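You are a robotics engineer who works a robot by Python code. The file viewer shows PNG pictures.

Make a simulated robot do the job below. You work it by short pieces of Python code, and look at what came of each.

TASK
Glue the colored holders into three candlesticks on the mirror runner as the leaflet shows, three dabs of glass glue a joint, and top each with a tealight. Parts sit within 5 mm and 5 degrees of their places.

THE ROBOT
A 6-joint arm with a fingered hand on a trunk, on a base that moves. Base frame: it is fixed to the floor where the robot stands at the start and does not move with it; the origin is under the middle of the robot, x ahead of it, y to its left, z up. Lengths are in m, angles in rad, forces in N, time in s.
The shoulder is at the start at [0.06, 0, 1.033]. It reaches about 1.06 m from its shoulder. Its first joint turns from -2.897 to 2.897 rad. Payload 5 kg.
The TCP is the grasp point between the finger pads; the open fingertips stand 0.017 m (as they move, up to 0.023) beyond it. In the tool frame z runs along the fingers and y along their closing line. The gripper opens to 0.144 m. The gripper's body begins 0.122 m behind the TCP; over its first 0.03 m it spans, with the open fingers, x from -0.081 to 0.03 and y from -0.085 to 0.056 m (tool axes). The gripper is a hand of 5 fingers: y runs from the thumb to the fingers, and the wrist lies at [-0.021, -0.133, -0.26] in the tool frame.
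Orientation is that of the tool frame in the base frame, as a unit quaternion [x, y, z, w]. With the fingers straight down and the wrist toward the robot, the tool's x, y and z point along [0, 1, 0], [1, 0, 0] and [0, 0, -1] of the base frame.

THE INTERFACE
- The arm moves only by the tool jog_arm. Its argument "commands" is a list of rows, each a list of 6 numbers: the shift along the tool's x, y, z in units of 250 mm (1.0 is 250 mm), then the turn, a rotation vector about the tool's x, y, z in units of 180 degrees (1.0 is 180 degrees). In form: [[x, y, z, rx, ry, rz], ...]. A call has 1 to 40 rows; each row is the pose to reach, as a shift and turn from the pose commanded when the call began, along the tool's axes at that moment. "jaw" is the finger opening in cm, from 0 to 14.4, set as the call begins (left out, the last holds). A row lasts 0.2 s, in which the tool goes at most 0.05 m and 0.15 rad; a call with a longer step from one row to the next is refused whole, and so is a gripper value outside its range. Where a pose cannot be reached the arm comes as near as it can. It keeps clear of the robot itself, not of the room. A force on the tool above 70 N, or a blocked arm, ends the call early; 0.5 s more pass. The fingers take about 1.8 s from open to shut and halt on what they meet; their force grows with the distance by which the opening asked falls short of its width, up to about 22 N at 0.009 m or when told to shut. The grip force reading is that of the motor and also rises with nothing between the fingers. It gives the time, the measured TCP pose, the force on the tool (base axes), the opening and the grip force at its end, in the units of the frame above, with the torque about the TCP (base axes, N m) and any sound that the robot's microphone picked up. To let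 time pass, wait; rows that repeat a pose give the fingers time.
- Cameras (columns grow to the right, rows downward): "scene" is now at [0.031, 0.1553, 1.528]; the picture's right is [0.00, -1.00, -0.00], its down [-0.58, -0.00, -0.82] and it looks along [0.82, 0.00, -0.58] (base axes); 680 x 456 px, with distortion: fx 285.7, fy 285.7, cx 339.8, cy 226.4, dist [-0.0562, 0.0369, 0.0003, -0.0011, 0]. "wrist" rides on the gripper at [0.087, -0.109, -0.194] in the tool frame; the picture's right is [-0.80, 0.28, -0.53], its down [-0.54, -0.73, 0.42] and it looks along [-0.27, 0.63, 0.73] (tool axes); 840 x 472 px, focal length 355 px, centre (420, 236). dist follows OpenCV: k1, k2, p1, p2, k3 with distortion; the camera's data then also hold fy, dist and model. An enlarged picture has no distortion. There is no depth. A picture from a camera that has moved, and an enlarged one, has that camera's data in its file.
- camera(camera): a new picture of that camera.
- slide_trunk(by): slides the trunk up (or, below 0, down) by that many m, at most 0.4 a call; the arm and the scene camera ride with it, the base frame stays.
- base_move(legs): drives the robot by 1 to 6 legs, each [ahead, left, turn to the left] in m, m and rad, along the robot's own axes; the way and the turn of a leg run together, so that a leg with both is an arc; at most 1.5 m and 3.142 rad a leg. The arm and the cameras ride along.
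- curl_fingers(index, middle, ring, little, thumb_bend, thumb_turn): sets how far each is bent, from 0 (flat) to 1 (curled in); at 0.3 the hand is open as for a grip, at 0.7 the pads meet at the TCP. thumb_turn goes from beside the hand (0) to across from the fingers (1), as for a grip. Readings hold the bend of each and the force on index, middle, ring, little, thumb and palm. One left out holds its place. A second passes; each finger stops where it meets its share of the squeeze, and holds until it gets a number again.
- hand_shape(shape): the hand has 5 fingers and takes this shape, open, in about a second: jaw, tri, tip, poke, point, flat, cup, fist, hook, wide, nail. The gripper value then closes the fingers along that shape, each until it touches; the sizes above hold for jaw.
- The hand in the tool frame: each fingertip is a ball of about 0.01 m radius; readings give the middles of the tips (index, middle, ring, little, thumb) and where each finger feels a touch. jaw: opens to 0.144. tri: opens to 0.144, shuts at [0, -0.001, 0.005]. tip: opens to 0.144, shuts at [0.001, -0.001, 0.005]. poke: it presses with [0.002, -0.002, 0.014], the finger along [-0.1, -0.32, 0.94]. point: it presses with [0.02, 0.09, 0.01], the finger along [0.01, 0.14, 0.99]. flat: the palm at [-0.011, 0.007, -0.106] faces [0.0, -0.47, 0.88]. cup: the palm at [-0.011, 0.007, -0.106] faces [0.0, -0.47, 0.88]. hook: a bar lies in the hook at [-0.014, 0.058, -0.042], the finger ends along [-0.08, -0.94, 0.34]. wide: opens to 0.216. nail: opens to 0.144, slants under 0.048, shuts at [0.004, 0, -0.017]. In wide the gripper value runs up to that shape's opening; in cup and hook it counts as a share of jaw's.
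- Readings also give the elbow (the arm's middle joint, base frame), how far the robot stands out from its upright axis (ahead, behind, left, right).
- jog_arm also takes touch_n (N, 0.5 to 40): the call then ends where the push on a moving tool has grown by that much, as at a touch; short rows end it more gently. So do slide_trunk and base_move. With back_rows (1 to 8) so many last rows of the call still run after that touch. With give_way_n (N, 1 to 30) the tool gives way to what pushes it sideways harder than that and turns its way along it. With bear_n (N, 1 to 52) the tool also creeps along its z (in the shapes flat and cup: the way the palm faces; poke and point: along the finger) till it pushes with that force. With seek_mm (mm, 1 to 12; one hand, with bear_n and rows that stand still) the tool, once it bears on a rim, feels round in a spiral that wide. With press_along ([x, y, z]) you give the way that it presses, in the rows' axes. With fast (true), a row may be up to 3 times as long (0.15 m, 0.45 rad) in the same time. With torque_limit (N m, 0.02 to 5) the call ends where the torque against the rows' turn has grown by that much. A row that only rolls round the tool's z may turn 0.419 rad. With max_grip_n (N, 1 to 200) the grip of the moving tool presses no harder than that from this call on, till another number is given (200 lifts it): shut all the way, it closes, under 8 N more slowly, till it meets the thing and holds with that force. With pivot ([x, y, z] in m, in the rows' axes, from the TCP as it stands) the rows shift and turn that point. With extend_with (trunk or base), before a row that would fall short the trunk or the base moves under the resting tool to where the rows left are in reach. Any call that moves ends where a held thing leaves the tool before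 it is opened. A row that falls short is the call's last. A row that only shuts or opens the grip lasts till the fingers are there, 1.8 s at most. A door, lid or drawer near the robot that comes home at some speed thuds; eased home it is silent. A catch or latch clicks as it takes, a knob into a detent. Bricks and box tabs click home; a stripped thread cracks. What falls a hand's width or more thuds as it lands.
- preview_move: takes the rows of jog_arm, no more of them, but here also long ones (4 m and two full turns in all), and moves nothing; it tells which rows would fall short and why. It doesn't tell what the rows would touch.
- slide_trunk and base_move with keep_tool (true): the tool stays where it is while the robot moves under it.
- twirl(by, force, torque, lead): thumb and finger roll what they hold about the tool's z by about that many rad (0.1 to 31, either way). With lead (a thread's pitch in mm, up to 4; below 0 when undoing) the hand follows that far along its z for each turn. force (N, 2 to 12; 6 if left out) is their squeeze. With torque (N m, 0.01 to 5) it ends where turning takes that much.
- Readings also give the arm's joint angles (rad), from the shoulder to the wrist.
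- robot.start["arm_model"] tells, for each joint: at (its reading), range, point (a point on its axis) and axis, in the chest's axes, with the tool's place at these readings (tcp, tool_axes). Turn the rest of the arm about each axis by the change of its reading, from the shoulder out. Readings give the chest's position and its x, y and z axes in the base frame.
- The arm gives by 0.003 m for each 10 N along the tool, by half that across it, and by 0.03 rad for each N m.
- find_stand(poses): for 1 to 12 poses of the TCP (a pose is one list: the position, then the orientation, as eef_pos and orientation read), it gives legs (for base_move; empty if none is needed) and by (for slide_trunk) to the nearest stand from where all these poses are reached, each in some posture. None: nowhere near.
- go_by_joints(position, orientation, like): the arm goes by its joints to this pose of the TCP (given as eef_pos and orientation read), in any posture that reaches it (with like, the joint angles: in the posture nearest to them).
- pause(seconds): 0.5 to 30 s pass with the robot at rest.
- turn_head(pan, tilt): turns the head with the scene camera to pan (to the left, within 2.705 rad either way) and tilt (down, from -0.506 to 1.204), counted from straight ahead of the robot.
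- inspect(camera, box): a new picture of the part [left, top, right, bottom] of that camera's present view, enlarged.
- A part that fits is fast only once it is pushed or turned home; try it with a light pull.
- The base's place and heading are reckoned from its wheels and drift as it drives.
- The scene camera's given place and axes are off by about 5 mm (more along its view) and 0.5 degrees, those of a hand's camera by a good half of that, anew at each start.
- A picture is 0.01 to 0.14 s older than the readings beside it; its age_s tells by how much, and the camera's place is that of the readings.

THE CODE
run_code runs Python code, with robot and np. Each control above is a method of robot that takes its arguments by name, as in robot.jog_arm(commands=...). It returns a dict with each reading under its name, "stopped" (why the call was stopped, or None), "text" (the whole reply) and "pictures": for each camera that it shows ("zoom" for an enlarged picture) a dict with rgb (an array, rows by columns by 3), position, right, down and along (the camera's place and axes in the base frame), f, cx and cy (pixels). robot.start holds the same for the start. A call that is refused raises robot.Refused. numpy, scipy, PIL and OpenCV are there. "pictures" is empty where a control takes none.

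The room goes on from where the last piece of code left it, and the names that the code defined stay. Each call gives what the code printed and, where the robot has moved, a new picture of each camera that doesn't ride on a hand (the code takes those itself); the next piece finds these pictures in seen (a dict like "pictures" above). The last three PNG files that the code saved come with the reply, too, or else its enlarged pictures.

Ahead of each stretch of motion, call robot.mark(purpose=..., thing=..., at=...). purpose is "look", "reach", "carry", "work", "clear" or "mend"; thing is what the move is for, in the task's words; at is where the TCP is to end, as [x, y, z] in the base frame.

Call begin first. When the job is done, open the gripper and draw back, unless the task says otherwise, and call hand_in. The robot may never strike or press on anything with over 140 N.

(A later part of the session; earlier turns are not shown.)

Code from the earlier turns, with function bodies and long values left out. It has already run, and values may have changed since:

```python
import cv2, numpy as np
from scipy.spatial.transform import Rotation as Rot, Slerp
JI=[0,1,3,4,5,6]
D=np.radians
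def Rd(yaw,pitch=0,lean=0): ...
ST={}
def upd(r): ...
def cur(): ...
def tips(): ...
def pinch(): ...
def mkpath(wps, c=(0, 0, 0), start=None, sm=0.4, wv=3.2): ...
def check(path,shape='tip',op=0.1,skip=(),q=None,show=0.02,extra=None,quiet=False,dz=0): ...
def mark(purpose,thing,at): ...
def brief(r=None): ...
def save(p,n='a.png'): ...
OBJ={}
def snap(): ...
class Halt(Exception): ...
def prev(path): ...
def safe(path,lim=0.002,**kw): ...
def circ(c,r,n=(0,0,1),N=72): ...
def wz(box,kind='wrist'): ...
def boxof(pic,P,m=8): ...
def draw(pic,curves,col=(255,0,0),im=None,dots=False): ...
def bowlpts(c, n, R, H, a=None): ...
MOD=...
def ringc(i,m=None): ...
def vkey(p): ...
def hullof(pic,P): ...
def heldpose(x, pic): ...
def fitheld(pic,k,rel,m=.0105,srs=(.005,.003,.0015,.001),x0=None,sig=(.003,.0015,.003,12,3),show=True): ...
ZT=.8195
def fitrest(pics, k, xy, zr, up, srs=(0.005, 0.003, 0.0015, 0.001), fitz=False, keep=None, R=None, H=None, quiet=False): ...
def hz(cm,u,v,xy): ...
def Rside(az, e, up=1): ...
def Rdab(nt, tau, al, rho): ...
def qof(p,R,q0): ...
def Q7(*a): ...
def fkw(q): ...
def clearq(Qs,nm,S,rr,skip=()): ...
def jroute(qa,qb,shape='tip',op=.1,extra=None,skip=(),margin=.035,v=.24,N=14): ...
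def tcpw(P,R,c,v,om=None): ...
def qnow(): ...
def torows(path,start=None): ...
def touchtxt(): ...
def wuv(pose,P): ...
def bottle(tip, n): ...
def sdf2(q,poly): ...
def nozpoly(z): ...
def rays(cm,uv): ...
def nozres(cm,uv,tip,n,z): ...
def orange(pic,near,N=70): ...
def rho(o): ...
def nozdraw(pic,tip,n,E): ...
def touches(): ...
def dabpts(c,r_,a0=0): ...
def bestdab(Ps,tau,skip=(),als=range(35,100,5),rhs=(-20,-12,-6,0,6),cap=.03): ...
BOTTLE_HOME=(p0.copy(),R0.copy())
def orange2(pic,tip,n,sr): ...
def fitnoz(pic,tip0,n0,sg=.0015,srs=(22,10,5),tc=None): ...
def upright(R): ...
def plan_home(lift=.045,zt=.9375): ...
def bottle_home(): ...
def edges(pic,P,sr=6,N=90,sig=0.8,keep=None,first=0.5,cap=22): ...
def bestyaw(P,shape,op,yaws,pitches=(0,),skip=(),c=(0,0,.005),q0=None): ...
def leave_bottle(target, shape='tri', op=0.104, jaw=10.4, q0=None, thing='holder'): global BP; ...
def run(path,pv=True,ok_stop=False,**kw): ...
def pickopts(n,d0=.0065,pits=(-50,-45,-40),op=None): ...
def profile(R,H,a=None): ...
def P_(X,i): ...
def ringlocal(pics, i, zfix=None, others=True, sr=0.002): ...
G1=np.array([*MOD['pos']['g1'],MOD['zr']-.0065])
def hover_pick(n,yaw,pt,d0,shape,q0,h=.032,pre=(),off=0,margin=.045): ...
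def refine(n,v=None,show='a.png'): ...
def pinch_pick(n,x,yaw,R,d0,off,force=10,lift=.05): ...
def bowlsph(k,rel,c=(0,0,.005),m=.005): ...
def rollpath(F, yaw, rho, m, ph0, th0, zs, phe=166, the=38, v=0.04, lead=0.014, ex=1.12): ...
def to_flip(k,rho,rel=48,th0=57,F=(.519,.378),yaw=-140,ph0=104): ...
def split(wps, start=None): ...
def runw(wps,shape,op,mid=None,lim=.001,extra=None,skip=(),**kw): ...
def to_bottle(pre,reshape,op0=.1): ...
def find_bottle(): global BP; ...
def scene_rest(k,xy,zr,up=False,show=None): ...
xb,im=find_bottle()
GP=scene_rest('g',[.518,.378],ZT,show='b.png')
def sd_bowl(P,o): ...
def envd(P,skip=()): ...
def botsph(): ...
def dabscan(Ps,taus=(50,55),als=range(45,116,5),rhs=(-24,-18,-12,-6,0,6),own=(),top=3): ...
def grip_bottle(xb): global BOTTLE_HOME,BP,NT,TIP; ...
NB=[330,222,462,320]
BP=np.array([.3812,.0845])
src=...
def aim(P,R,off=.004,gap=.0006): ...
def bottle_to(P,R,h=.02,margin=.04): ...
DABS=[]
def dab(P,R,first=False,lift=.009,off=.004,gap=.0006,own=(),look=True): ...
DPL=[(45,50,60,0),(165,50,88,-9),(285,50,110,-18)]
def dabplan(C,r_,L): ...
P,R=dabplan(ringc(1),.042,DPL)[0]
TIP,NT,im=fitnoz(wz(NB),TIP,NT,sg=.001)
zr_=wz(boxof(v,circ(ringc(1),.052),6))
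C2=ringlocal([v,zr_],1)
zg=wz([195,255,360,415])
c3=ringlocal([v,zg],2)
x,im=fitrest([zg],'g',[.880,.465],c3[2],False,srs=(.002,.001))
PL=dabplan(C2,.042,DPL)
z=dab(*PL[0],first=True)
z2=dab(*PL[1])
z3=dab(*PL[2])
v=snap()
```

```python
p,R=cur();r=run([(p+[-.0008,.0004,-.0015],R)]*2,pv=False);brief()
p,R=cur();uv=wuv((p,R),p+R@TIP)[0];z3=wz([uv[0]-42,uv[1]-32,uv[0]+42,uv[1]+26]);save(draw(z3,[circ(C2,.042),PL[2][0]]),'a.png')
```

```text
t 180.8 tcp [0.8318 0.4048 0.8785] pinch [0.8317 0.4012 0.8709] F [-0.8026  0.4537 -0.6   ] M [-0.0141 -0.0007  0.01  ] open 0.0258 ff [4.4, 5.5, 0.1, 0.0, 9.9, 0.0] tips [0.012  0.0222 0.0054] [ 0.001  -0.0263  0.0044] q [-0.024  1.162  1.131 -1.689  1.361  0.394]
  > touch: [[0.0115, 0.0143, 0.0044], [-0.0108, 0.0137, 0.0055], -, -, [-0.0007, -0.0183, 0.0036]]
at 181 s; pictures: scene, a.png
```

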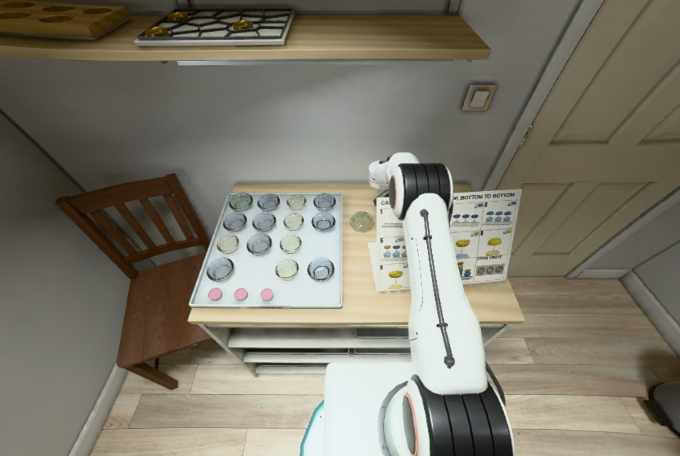

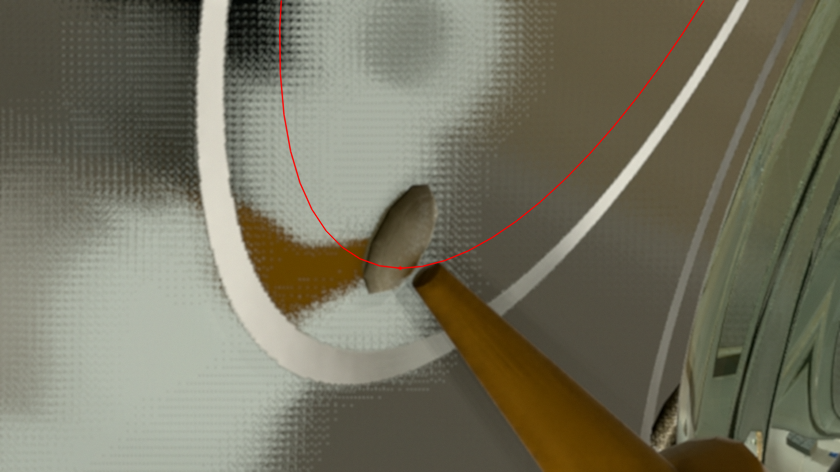

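```python
src=r'''
def bottle_home(zt=.9378):
    p0,R0=cur();Rh=upright(BOTTLE_HOME[1]);tp=np.r_[BP0,zt]
    up1=(p0+[0,0,.045],R0,.12);h1=tcpw(tp+[0,-.003,.05],Rh,TIP,.2);h2=tcpw(tp+[0,0,.005],Rh,TIP,.08)
    qa=qof(up1[0],up1[1],qnow());qb=qof(h1[0],h1[1],Q7(-1.26,.8,2.1,-1.48,1.69,-2.5));mark('carry','glass glue bottle',tp-Rh@TIP)
    wps=[up1]+jroute(qa,qb,'tri',.03,extra=botsph(),margin=.04)+[h2]
    pa=mkpath(wps);safe(pa[1:-2],shape='tri',op=.03,extra=botsph(),quiet=True)
    run(pa,jaw=0,max_grip_n=4)
    r=run(mkpath([(tp-[0,0,.003],Rh,.014)],TIP,sm=.1),touch_n=2,ok_stop=True,pv=False);p,R=cur();print('bottle tip',p+R@TIP,'t',r['time'])
    if (p+R@TIP)[2]>zt+.002: r=run(mkpath([(tp-[0,0,.001],Rh,.014)],TIP,sm=.1),touch_n=2.5,ok_stop=True,pv=False);p,R=cur();print('bottle tip',p+R@TIP)
def leave_bottle(target,shape='tri',op=.104,jaw=10.4,q0=None,thing='holder',mid=None):
    global BP
    p0,R0=cur();tp=p0+R0@TIP;BP=tp[:2].copy();OBJ['glue']=[*BP,.017,.8235,.938]
    back=(p0-R0[:,2]*.055+[0,0,.014],R0,.14)
    qa=qof(back[0],back[1],qnow());qb=qof(target[0][0],target[0][1],Q7(-.3,.8,1.5,-1.1,1.2,1.2) if q0 is None else q0)
    wps=[back]+jroute(qa,qb,shape,op,margin=.055)+list(target[1:])
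    mark('clear','glass glue bottle',back[0]);upd(robot.jog_arm(commands=[[0]*6]*2,jaw=6.5))
    mark('reach',thing,target[-1][0]);return runw(wps,shape,op,jaw=jaw,lim=-.002,mid=mid)
BP0=np.array([.3815,.0845])
ct=np.array([0,-.0005,.0048])
def over_parked(k,GP,yaw=-40):
    Rp=Rd(yaw,0,-.9);Gp=np.r_[GP[:2],ZT+.0135];return [tcpw(Gp+[0,0,.08],Rp,ct,.2),tcpw(Gp+[0,0,.036],Rp,ct,.1)]
'''
exec(src);open('/workdir/lib27.py','w').write(src)
T0=DABS[-3]
bottle_home();GP=scene_rest('g',GP,ZT)
r=leave_bottle(over_parked('g',GP),thing='green holder');brief()
v=snap();zg=wz(boxof(v,bowlpts(GP,[0,0,-1],.046,.03),14));x,ims=fitrest([zg],'g',GP[:2],ZT,False,srs=(.004,.002,.001),R=.0465);save(ims[0],'a.png');print('since dab',r['time']-T0)
```

```text
after row 27 of 37 off mm [-3.2 -0.1 -0.2] rad 0.007 t 187.1
stop: stopped in row 4: the force on the tool changed by as much a
bottle tip [0.384  0.0842 0.9384] t 190.8
rest [0.525  0.3807 0.8195] n [119] rms 0.66
rows 52 ikerr 0.0000 maxdq 0.20 q_end [-0.26  0.7   1.74 -1.29  0.69  1.71] |q6|min 0.27 {}
t 204.7 tcp [0.5259 0.3787 0.8746] pinch [0.5212 0.3826 0.8694] F [ 0.5944 -0.5354 -0.4   ] M [ 0.0438 -0.026   0.    ] open 0.1035 ff [0.0, 0.0, 0.0, 0.1, 0.1, 0.1] tips [0.0124 0.0627 0.0059] [-0.0002 -0.0629  0.0045] q [-0.269  0.689  1.751 -1.3    0.695  1.716]
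rest [0.5273 0.38   0.8194] n [80] rms 0.51
since dab 30.69999999999999
at 205 s; pictures: scene, a.png
```

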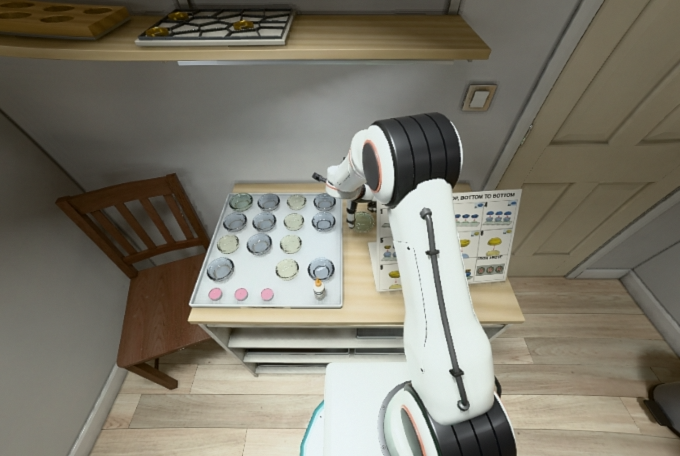

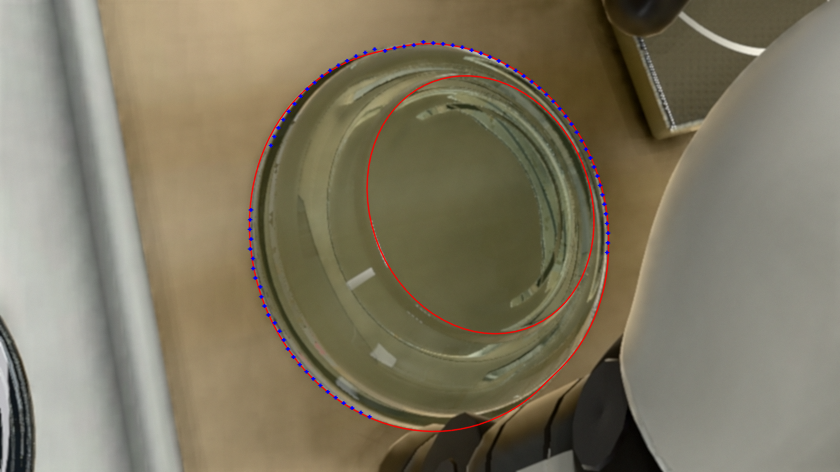

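```python
src=r'''
def regrasp(k,x,yaw=-40,force=10):
    Rp=Rd(yaw,0,-.5);Gp=np.r_[x[:2],ZT+.0137];mark('reach',CN[k]+' holder',Gp)
    pa=mkpath([(Gp+[0,0,.02],Rp,.06),(Gp+[0,0,.005],Rp,.05),(Gp,Rp,.02)],ct,sm=.2);run(pa,pv=False)
    p,R=cur();e=Gp-(p+R@ct)
    if np.linalg.norm(e)>.0015: run([(p+e,R)],pv=False)
    r=upd(robot.jog_arm(commands=[[0]*6]*2,jaw=0,max_grip_n=force));brief();p,R=cur()
    cg=R.T@(np.r_[x[:2],ZT]-p);OBJ.pop('gp',None);return cg
def heldcentre(k):
    t=tips();tc=touches()
    P=t[[0,1,4],:2];A=2*(P[1:]-P[0]);c=np.linalg.solve(A,(P[1:]**2).sum(1)-(P[0]**2).sum())
    return c
CN=dict(g='green',b='blue',y='yellow')
def carry(k,cg,C,yaw,via,h=.007,thing=None):
    p0,R0=cur();y0=np.degrees(np.arctan2(-R0[0,1],R0[1,1]));Rz=lambda y:Rot.from_euler('z',D(y-y0)).as_matrix()@R0
    c0=p0+R0@cg;mark('carry',thing or CN[k]+' holder',C-Rz(yaw)@cg)
    n=len(via);w=[(c0+[0,0,.005],R0,.025),(c0+[0,0,.03],R0,.08)]+[(np.array(v_),Rz(y0+(yaw-y0)*(i+1)/n),.17) for i,v_ in enumerate(via)]+[(C+[0,0,h],Rz(yaw),.05)]
    pa=mkpath(w,cg,sm=.3);safe(pa[2:],shape=ST['r']['shape'],op=2*MOD['R'][k]-.008,skip=('mirror',),lim=0);return run(pa)
'''
exec(src);open('/workdir/lib28.py','w').write(src)
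cg=regrasp('g',x);print(cg,heldcentre('g'))
if min(ST['r']['finger forces'][i] for i in (0,1))>1.5:
    C2=ringc(1)+[.001,0,0]
    r=carry('g',cg,C2,-45,[(.64,.45,.866),C2+[-.008,0,.03]]);brief();print(heldcentre('g'));v=snap();zh=wz([300,205,500,440]);p,R=cur()
    c2=ringlocal([v,zh],1);cb_=p+R@cg
    x,im=fitrest([zh],'g',cb_[:2],cb_[2]+c2[2]-.8328,False,srs=(.002,.001),R=.0462);print('off mm',(x-c2)*1000)
    save(np.vstack([zh['rgb'],draw(zh,[circ(c2,.0489)],col=(0,255,0),im=im[0])]),'a.png')
```

```text
t 208.6 tcp [0.528  0.3806 0.8393] pinch [0.5218 0.382  0.8346] F [ 0.468  -0.8252  0.9   ] M [0.006  0.0216 0.04  ] open 0.0818 ff [3.7, 3.4, 0.0, 0.0, 7.6, 0.0] tips [0.0119 0.0492 0.0054] [-0.0006 -0.055   0.004 ] q [-0.258  0.761  1.735 -1.365  0.654  1.813]
  > mean force: [-0.06, 0.0, 0.33]
  > touch: [[0.0104, 0.0426, 0.0086], [-0.0109, 0.0395, 0.0083], -, -, [0.0002, -0.0471, 0.007]]
[ 0.0001 -0.0012  0.0198] [ 0.0039 -0.0027]
rows 12 ikerr 0.0000 maxdq 0.08 q_end [ 0.15  0.88  1.43 -1.09  0.53  1.3 ] |q6|min 0.53 {'leaflet': (0.0192, 'j6', 3), 's2': (0.0121, 'mtip', 11)}
t 212.4 tcp [0.7727 0.4622 0.8574] pinch [0.7654 0.4646 0.8519] F [ 0.2603  0.4385 -2.1   ] M [ 0.0067  0.0074 -0.04  ] open 0.0813 ff [4.3, 4.0, 0.0, 0.0, 8.3, 0.0] tips [0.0135 0.0485 0.0061] [ 0.0004 -0.0556  0.0048] q [ 0.148  0.88   1.436 -1.107  0.529  1.323]
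  > touch: [[0.0107, 0.0415, 0.0078], [-0.0115, 0.0405, 0.0074], -, -, [0.0013, -0.0476, 0.0081]]
[ 0.003  -0.0031]
ring 1 [0.77   0.4593 0.835 ] shift mm [ 0.5 -2.2  1.7] n [(0, 51), (1, 26), (2, 0), (0, 34), (1, 30), (2, 0)]
rest [0.7704 0.4616 0.8398] n [48] rms 0.47
off mm [0.4063 2.2358 4.7913]
at 212 s; pictures: scene, a.png
```

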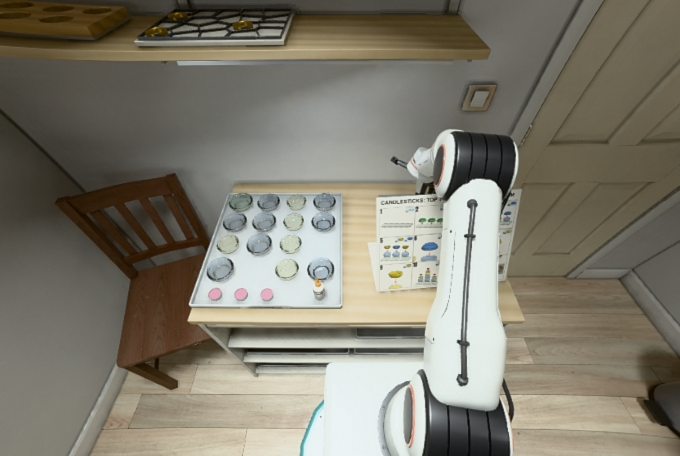

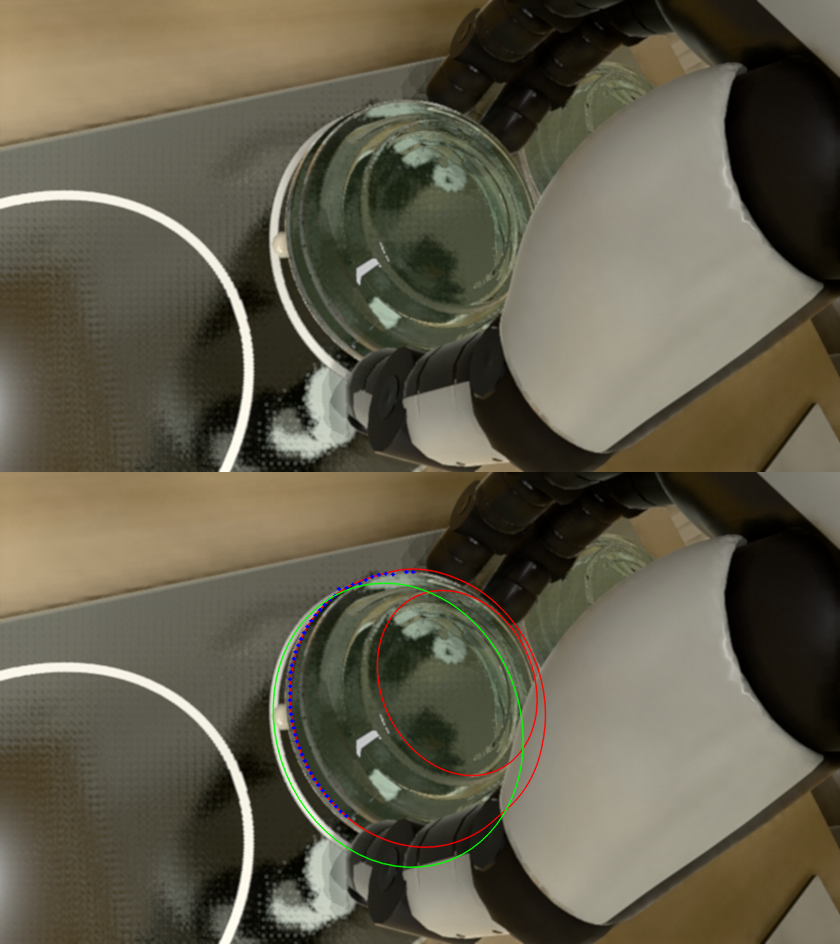

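```python
p,R=cur();dxy=np.array([.0012,-.0026,0])
r=run(mkpath([(p+dxy+[0,0,-.001],R,.015),(p+dxy+[0,0,-.010],R,.01)],sm=.1),touch_n=4,ok_stop=True,pv=False);brief()
p,R=cur();print(p+R@cg,'since first dab',r['time']-T0)
v=snap();zh=wz([300,205,500,440]);c2=ringlocal([v,zh],1);zz=wz([315,240,415,385])
save(np.hstack([zz['rgb'][:,200:640],draw(zz,[hullof(zz,bowlpts(c2-[0,0,.0004],[0,0,-1],.046,.03))])[:,200:640]]),'a.png')
```

```text
stop: stopped in row 6: the force on the tool changed by as much a
t 214.3 tcp [0.7728 0.4593 0.8499] pinch [0.7662 0.4622 0.8445] F [-0.3715  0.3346 -2.8   ] M [ 0.0171 -0.0558 -0.01  ] open 0.0796 ff [4.7, 3.9, 0.1, 0.0, 8.5, 0.1] tips [0.0135 0.0485 0.0061] [ 0.     -0.0538  0.0047] q [ 0.15   0.885  1.445 -1.127  0.518  1.349]
  > touch: [[0.011, 0.0409, 0.0084], [-0.0115, 0.0404, 0.0079], -, -, [0.0009, -0.0461, 0.0072]]
  > stopped in row 6: the force on the tool changed by as much as was asked; the commanded pose now lies on the row's line, as far along as the tool got
[0.772  0.4587 0.8301] since first dab 40.30000000000001
ring 1 [0.7717 0.4602 0.8342] shift mm [ 2.3 -1.3  0.9] n [(0, 52), (1, 33), (2, 0), (0, 34), (1, 35), (2, 0)]
at 214 s; pictures: scene, a.png
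```

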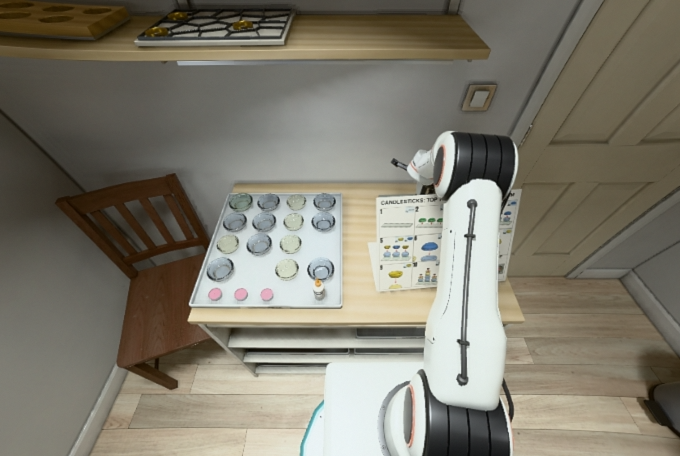

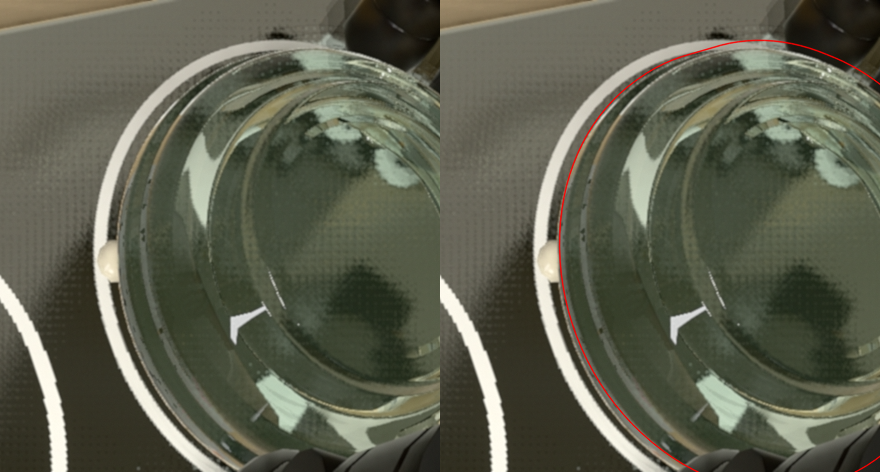

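```python
src=r'''
def release(k,name,C,z0,z1,updown,jaw=None,away=(-.04,-.01,.09)):
    p0,R0=cur();mark('clear',CN[k]+' holder',p0+away)
    upd(robot.jog_arm(commands=[[0]*6]*2,jaw=jaw or 200*MOD['R'][k]+.9))
    OBJ[name]=[C[0],C[1],MOD['R'][k],z0,z1,updown]
    pa=mkpath([(p0+[0,0,.04],R0,.09),(p0+away,R0,.15)]);check(pa[1:],ST['r']['shape'],2*MOD['R'][k]+.009,skip=(name,'mirror'),show=.012)
    return run(pa)
'''
exec(src);open('/workdir/lib29.py','w').write(src)
r=release('g','s1',c2,.833,.863,-1,away=(.0,-.01,.10));v=snap()
za=wz(boxof(v,circ(ringc(1),.055),8));zb_=wz(boxof(v,circ(ringc(2),.055),8));c2=ringlocal([v,za],1);c3=ringlocal([v,za,zb_],2)
save(np.vstack([draw(za,[hullof(za,bowlpts(c2-[0,0,.0004],[0,0,-1],.046,.03))]),draw(zb_,[hullof(zb_,bowlpts(c3-[0,0,.0004],[0,0,-1],.046,.03))])]),'a.png')
```

```text
rows 6 ikerr 0.0000 maxdq 0.06 q_end [ 0.15  0.7   1.49 -0.95  0.62  1.09] |q6|min 0.54 {'s2': (0.0086, 'mtip', 0)}
ring 1 [0.77   0.4592 0.8365] shift mm [ 0.6 -2.3  3.2] n [(0, 63), (1, 79), (2, 30), (0, 26), (1, 87), (2, 30)]
ring 2 [0.8817 0.463  0.8365] shift mm [ 0.6 -2.2  3.2] n [(0, 63), (1, 79), (2, 30), (0, 26), (1, 87), (2, 30), (0, 0), (1, 31), (2, 38)]
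at 218 s; pictures: scene, a.png
```

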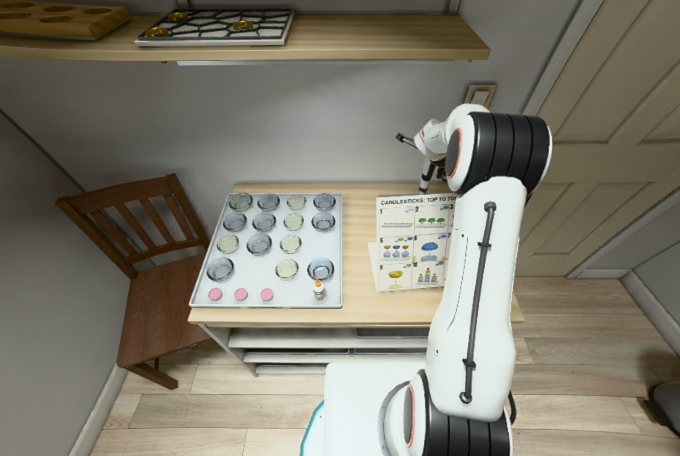

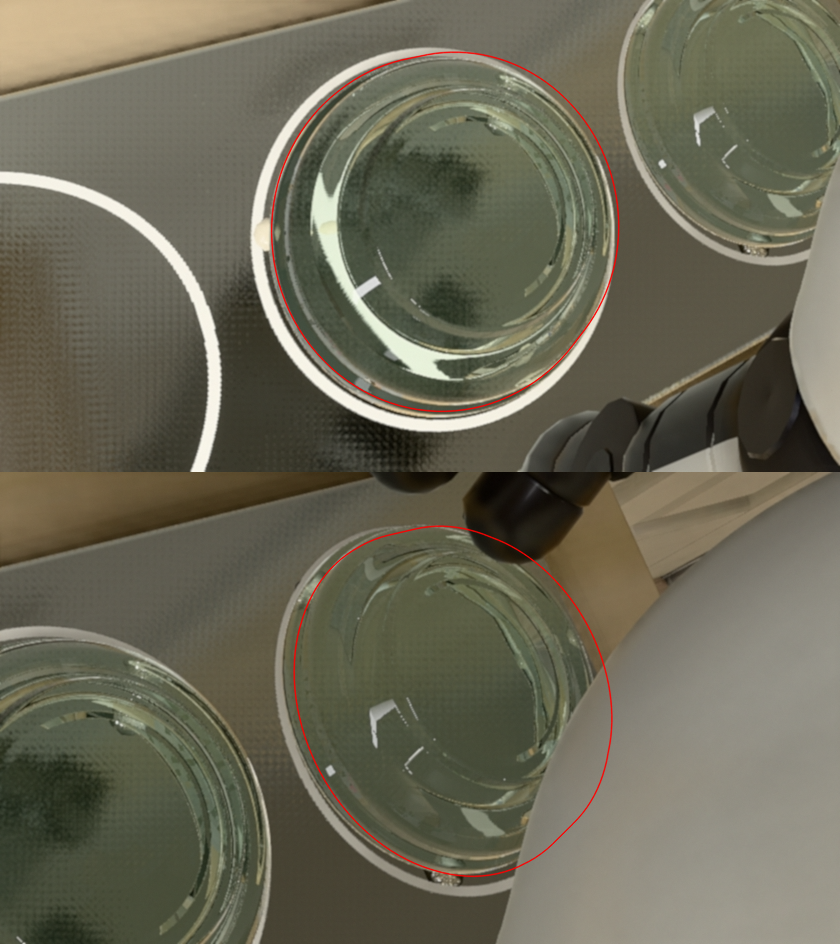

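```python
for yaw in (53,56,59):
    R=Rd(yaw,-47);o=check([(G1+Rd(yaw)[:,0]*.002-R@[0,0,.005],R),(G1+[0,0,.08]-R@[0,0,.005],R)],'tip',.103,skip=('g1',),q=Q7(-.8,1.3,.5,-1.4,.8,.2),quiet=True)
    print(yaw,'%.4f'%o['err'],o['Q'][:,JI].round(2).tolist(),sorted(o['best'].items(),key=lambda kv:kv[1][0])[:3])
pa,G,Rg,c,op=hover_pick('g1',56,-47,.006,'tip',Q7(-.8,1.3,.6,-1.4,.7,.3),margin=.06)
safe(pa,shape='tip',op=op);print(prev(pa));mark('reach','green holder',G)
upd(robot.hand_shape(shape='tip'));r=run(pa,jaw=10.3);brief();x=refine('g1')
```

```text
53 0.0000 [[-0.81, 1.46, 0.51, -1.32, 0.71, 0.21], [-0.81, 1.29, 0.64, -1.26, 0.73, 0.13]] [('trayrim', (0.0024, 'itip', 0)), ('b3', (0.0074, 'tIP', 0)), ('b1', (0.0179, 'ttip', 0))]
56 0.0000 [[-0.8, 1.4, 0.63, -1.37, 0.62, 0.29], [-0.8, 1.24, 0.73, -1.28, 0.64, 0.18]] [('trayrim', (0.001, 'itip', 0)), ('b3', (0.01, 'tIP', 0)), ('b1', (0.0149, 'ttip', 0))]
59 0.0000 [[-0.79, 1.35, 0.72, -1.41, 0.54, 0.36], [-0.79, 1.2, 0.8, -1.3, 0.56, 0.21]] [('trayrim', (-0.0002, 'itip', 0)), ('b1', (0.012, 'ttip', 0)), ('b3', (0.0128, 'tIP', 0))]
rows 23 ikerr 0.0000 maxdq 0.15 q_end [-0.8   1.33  0.67 -1.33  0.63  0.25] |q6|min 0.31 {'g1': (0.0194, 'ttip', 22)}
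every row is in reach
t 224.2 tcp [0.0559 0.4655 0.8853] pinch [0.0589 0.4683 0.882 ] F [ 0.0222 -0.4237  0.7   ] M [-0.0201 -0.0223 -0.01  ] open 0.104 ff [0.1, 0.0, 0.0, 0.1, 0.1, 0.0] tips [0.0002 0.0611 0.0062] [-0.0009 -0.063   0.0042] q [-0.798  1.326  0.684 -1.337  0.621  0.262]
rest [0.0618 0.4639 0.8574] n [101] rms 0.63
shift mm [ 3.5 -2.3  2.1]
at 224 s; pictures: scene, a.png
```

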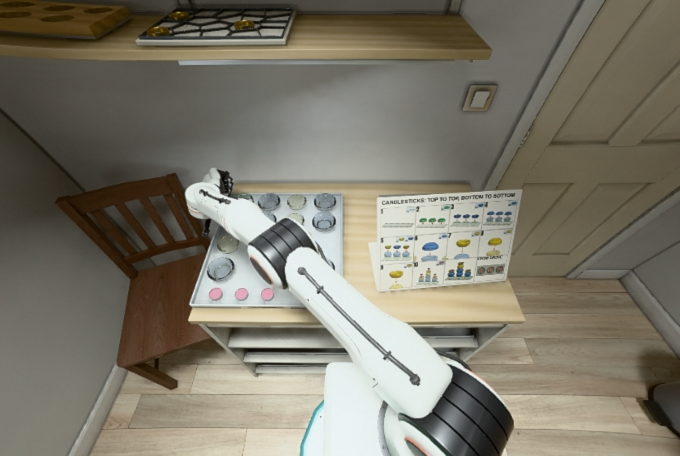

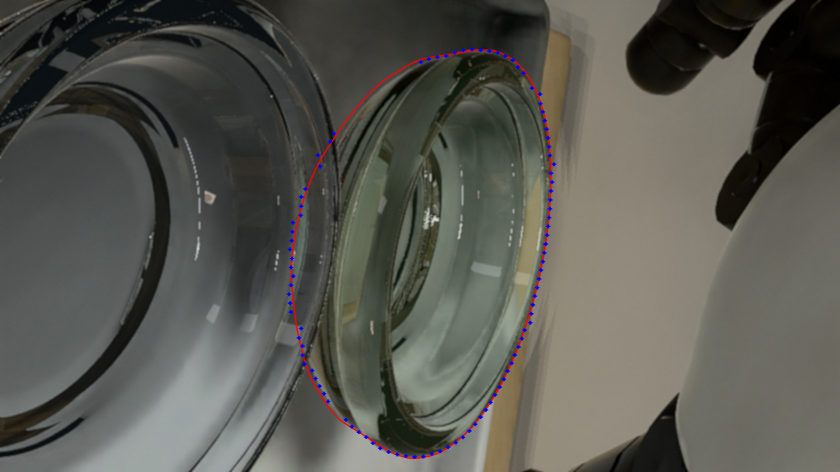

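```python
src=r'''
def settle(P,R,c,tol=.0013):
    p,R_=cur();e=np.array(P)-(p+R_@c)
    if np.linalg.norm(e)>tol: run([(p+e,R_)],pv=False)
def pinch_pick(n,x,yaw,R,d0=.0085,off=.002,force=10):
    G=np.r_[x[:2],x[2]-d0]+Rd(yaw)[:,0]*off;c=np.array([0,-.001,.005])
    pa=mkpath([(G+[0,0,.012],R,.06),(G+[0,0,.0015],R,.025)],c,sm=.2);check(pa,'tip',2*MOD['R'][n[0]]+.011,skip=(n,),show=.006)
    r=run(pa,ok_stop=True,pv=False);settle(G,R,c)
    r=upd(robot.jog_arm(commands=[[0]*6],jaw=0,max_grip_n=force));brief();print('aimed',G)
    if min(r['finger forces'][0],r['finger forces'][4])<5: raise Halt('weak pinch')
    return G
def to_flip(k,rho,rel=48,th0=57,F=(.519,.378),yaw=-140,ph0=104,lift=.045):
    c=pinch();fw=rollpath(F,yaw,rho,.002,ph0,th0,ZT-.001,lead=.008);p0,R0=cur();up=(p0+[0,0,lift],R0,.09)
    h1=tcpw(fw[0][0]+[0,0,.035],Rd(yaw,th0-6),c,.2);h2=tcpw(fw[0][0]+[0,0,.006],fw[0][1],c,.08)
    qb=qof(h1[0],h1[1],Q7(-.45,1.3,.9,-1.6,2,2.8));ex=bowlsph(k,rel)
    mark('carry',CN[k]+' holder',np.r_[F,ZT+.015])
    wps=[up]+jroute(qof(up[0],up[1],qnow()),qb,'tip',.09,extra=ex,margin=.045)+[h2]
    check(mkpath(wps)[3:-3],'tip',.09,extra=ex,show=.02)
    return runw(wps,'tip',2*MOD['R'][k]-.004)
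def edgefit(k,rels=(38,46)):
    zh=wz([330,230,480,400]);best=[]
    for rel in rels: best.append(fitheld(zh,k,rel,m=.006,sig=(.003,.001,.003,6,2)))
    save(np.hstack([zh['rgb'][:,230:630]]+[b[1][:,230:630] for b in best]),'a.png')
    x=best[-1][0];a=D(x[3]);n=np.array([-np.sin(a),0,-np.cos(a)]);hd=np.array([-np.cos(a),0,np.sin(a)]);v=x[:3]-pinch()
    print('depth %.4f hinge offset %.4f'%(v@n,v@hd));return x[3],v@n,v@hd
'''
exec(src);open('/workdir/lib30.py','w').write(src)
G=pinch_pick('g1',x,56,Rg);del OBJ['g1']
r=to_flip('g',.044);brief();rel,dd,ho=edgefit('g')
```

```text
rows 5 ikerr 0.0000 maxdq 0.05 q_end [-0.8   1.36  0.7  -1.41  0.6   0.36] |q6|min 0.60 {'trayrim': (0.004, 'itip', 4)}
t 227.5 tcp [0.0575 0.4594 0.8521] pinch [0.0599 0.4622 0.8491] F [-0.8248  0.8774 -0.3   ] M [-0.0201 -0.0223  0.01  ] open 0.0868 ff [6.6, 0.0, 0.0, 0.0, 6.3, 0.1] tips [-0.0006  0.053   0.0059] [ 0.0001 -0.0538  0.0035] q [-0.803  1.368  0.693 -1.421  0.602  0.365]
  > mean force: [-0.11, 0.23, -0.23]
  > touch: [[0.0004, 0.0453, 0.0044], -, -, -, [0.0005, -0.045, 0.0043]]
aimed [0.0606 0.4622 0.8489]
rows 28 ikerr 0.0000 maxdq 0.11 q_end [-0.43  1.23  0.95 -1.53  1.98  2.8 ] |q6|min 0.63 {}
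rows 35 ikerr 0.0000 maxdq 0.10 q_end [-0.45  1.33  0.9  -1.59  2.01  2.9 ] |q6|min 0.61 {'b1': (0.0199, 'ttip', 0)}
t 235.6 tcp [0.5582 0.4064 0.878 ] pinch [0.5604 0.4094 0.8748] F [ 0.0074 -0.1412 -3.5   ] M [0.0342 0.023  0.03  ] open 0.0848 ff [9.7, 0.0, 0.0, 0.0, 9.5, 0.1] tips [-0.0011  0.0521  0.0047] [-0.0003 -0.0539  0.0047] q [-0.445  1.319  0.908 -1.592  2.012  2.887]
  > touch: [[0.0002, 0.0443, 0.0049], -, -, -, [-0.0006, -0.046, 0.0046]]
held: off pinch mm [-4.878  -1.8123  3.1003] rel 42.9 side -0.7 rim centre [0.5546 0.4069 0.868 ] mouth [-0.7629 -0.6242 -0.1684] n 68 rms 0.63
held: off pinch mm [-4.841  -1.9633  2.8003] rel 42.8 side -0.4 rim centre [0.5544 0.4068 0.8682] mouth [-0.7597 -0.6285 -0.1667] n 69 rms 0.57
depth 0.0072 hinge offset 0.0055
at 236 s; pictures: scene, a.png
```

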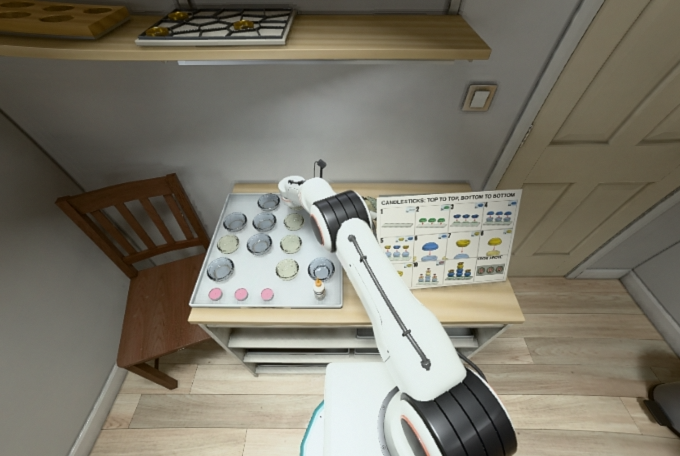

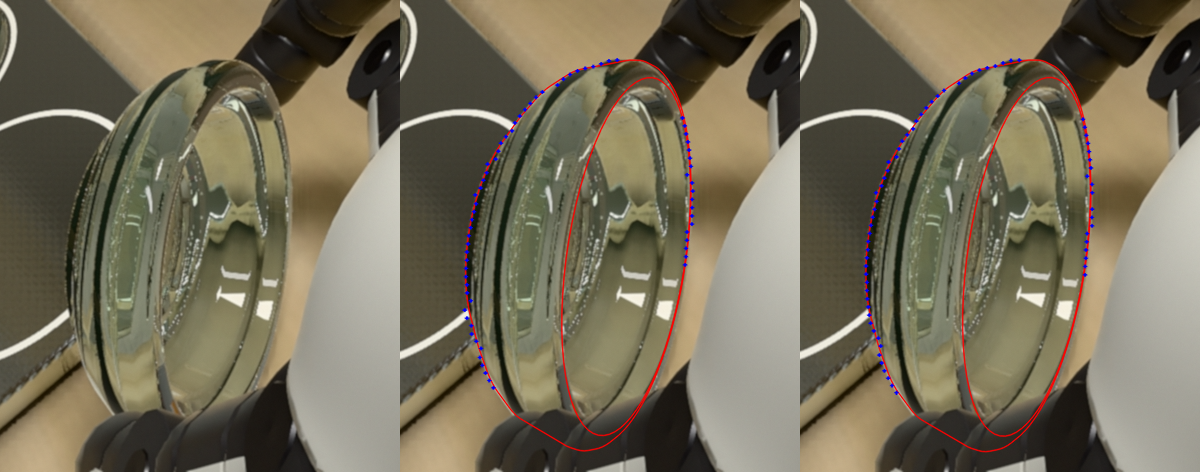

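```python
src=r'''
def roll(k,rel,dd,ho,F=(.519,.378),yaw=-140,th0=57,phe=168,the=33):
    c=pinch();rho_=MOD['R'][k]-.004+np.clip(ho*.65,0,.004);fw=rollpath(F,yaw,rho_,dd-.004+.001,rel+th0,th0,ZT-.001,lead=.008,phe=phe,the=the)
    mark('work',CN[k]+' holder',fw[-1][0]);pa=mkpath(fw,c,sm=.2);safe(pa,op=2*MOD['R'][k]-.004,show=.01,lim=0)
    r=run(pa,touch_n=10,ok_stop=True);brief()
    zh=wz([330,230,480,400]);xh,im=fitheld(zh,k,phe-the,m=.009,sig=(.003,.001,.003,6,2));save(np.hstack([zh['rgb'][:,200:650],im[:,200:650]]),'a.png')
    return heldpose(xh,zh)
'''
exec(src);open('/workdir/lib31.py','w').write(src)
cw,nw=roll('g',rel,dd,ho)
```

```text
rows 11 ikerr 0.0000 maxdq 0.07 q_end [-0.42  1.24  0.93 -1.23  1.91  2.65] |q6|min 1.91 {'table': (0.0051, 'itip', 10)}
t 238.9 tcp [0.5164 0.377  0.8413] pinch [0.5186 0.3802 0.8377] F [ 0.8769 -0.5206 -0.4   ] M [ 0.0282  0.0015 -0.01  ] open 0.0823 ff [7.9, 0.0, 0.0, 0.0, 7.6, 0.1] tips [0.0009 0.0508 0.006 ] [ 0.0014 -0.0528  0.0041] q [-0.421  1.243  0.93  -1.234  1.902  2.656]
  > touch: [[0.0002, 0.0445, 0.0054], -, -, -, [0.0007, -0.0451, 0.0051]]
held: off pinch mm [ 1.955  -1.7516  2.5827] rel 129.7 side 0.6 rim centre [0.5177 0.3819 0.828 ] mouth [-0.2207 -0.1945 -0.9557] n 51 rms 0.55
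at 239 s; pictures: scene, a.png
```

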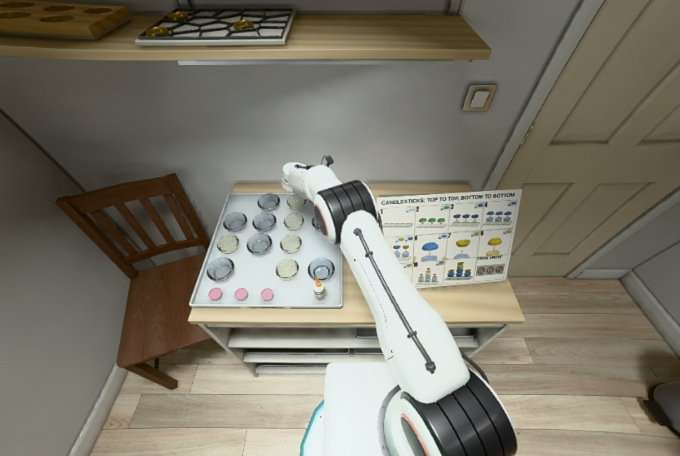

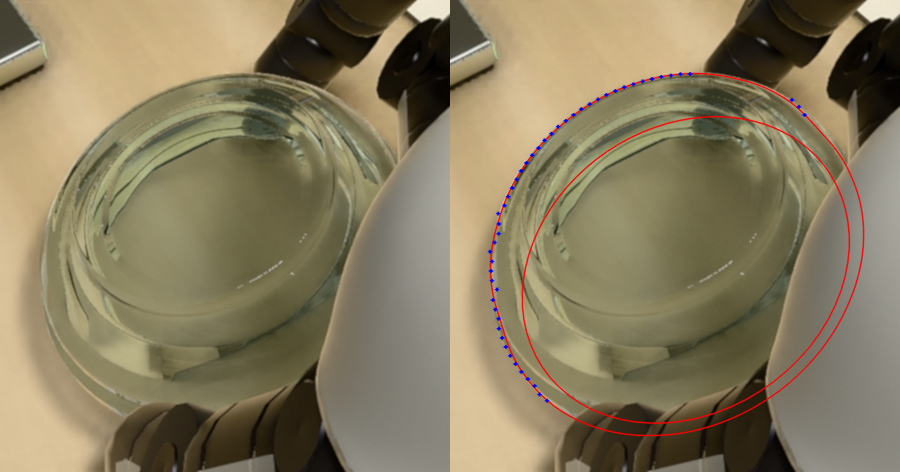

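```python
src=r'''
def run(path,pv=True,ok_stop=False,**kw):
    r=None
    if pv:
        t=prev(path)
        if 'every row is in reach' not in t: raise Halt('preview: '+t)
    i=0
    while i<len(path):
        rows=torows(path[i:i+40]);n=len(rows)
        r=upd(robot.jog_arm(commands=rows,**kw));i+=n
        if 'out of reach' in r['text']: brief();raise Halt('short')
        if r['stopped']:
            if ok_stop: print('stop:',r['stopped'][:60]);break
            brief();raise Halt(r['stopped'])
        p,R=cur();e=p-path[i-1][0];a=Rot.from_matrix(R@path[i-1][1].T).magnitude()
        if i<len(path) or np.linalg.norm(e)>.005: print('  after row',i,'of',len(path),'off mm',(e*1000).round(1),'rad %.3f'%a,'t',r['time'])
        if np.linalg.norm(e)>.02: raise Halt('off path')
        kw={k:v for k,v in kw.items() if k not in('jaw',)}
    return r
def split(wps,start=None):
    if len(mkpath(wps,start=start))<=40: return [wps]
    R0=(start or cur())[1];Rs=[R0]+[w[1] for w in wps];a=np.cumsum([Rot.from_matrix(b_@a_.T).magnitude() for a_,b_ in zip(Rs,Rs[1:])])
    k=int(np.argmin(np.abs(a-a[-1]/2)))+1;return [wps[:k],wps[k:]]
def letgo_flat(k,F=(.519,.378)):
    c=pinch();p,R=cur();P=p+R@c;dz=ZT+.0138-P[2]
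    if dz<-.0015: run(mkpath([(P+[0,0,dz]-Rd(-140)[:,0]*.0015,R,.02)],c,sm=.1),pv=False,ok_stop=True)
    p0,R0=cur();mark('clear',CN[k]+' holder',p0+[0,0,.05])
    upd(robot.jog_arm(commands=[[0]*6]*2,jaw=200*MOD['R'][k]+1.2));brief()
    OBJ['gp']=[F[0]+.002,F[1]+.001,MOD['R'][k],ZT,ZT+MOD['H'][k],-1];return (p0+[0,0,.05],Rd(-138,30),.1)
'''
exec(src);open('/workdir/lib32.py','w').write(src)
up=letgo_flat('g');r=to_bottle([up],True);brief()
xb,im=find_bottle();GP=scene_rest('g',[.522,.38],ZT,show='b.png');OBJ['gp'][:2]=GP[:2]
save(grip_bottle(xb),'a.png')
for a0 in (30,45,60):
    Ps=dabpts(ringc(0),.0415,a0);print(a0,dabscan(Ps,taus=(30,40,50),als=range(50,121,10),rhs=(-24,-12,0,12)))
```

```text
t 241.3 tcp [0.515  0.3767 0.8373] pinch [0.5177 0.3794 0.8326] F [0.2603 0.4385 3.2   ] M [-0.0149  0.0134  0.01  ] open 0.0943 ff [1.8, 0.0, 0.0, 0.0, 2.1, 0.0] tips [0.0006 0.0533 0.0072] [ 0.0006 -0.0538  0.0049] q [-0.424  1.25   0.929 -1.234  1.901  2.66 ]
  > mean force: [0.17, -0.08, 2.19]
  > touch: [[-0.0053, 0.0546, 0.0151], -, -, -, [-0.0039, -0.0519, 0.0139]]
rows 53 ikerr 0.0000 maxdq 0.12 q_end [-1.39  0.86  2.1  -1.36  1.68 -2.45] |q6|min 1.68 {'gp': (0.0118, 'itip', 0)}
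t 242.3 tcp [0.5145 0.3772 0.846 ] pinch [0.5163 0.3793 0.8419] F [0.5354 0.5944 1.4   ] M [-0.0803  0.0454  0.03  ] open 0.1024 ff [0.0, 0.1, 0.0, 0.0, 0.0, 0.0] tips [0.0002 0.062  0.006 ] [ 0.0002 -0.0629  0.0039] q [-0.419  1.23   0.934 -1.229  1.913  2.635]
  > stopped in row 3: the held thing left the tool; the commanded pose is now the measured one
Traceback (most recent call last):
  File "code102", line 33, in <module>
    up=letgo_flat('g');r=to_bottle([up],True);brief()
                         ~~~~~~~~~^^^^^^^^^^^
Halt: stopped in row 3: the held thing left the tool; the commanded pose is now the measured one
at 242 s; pictures: scene
```

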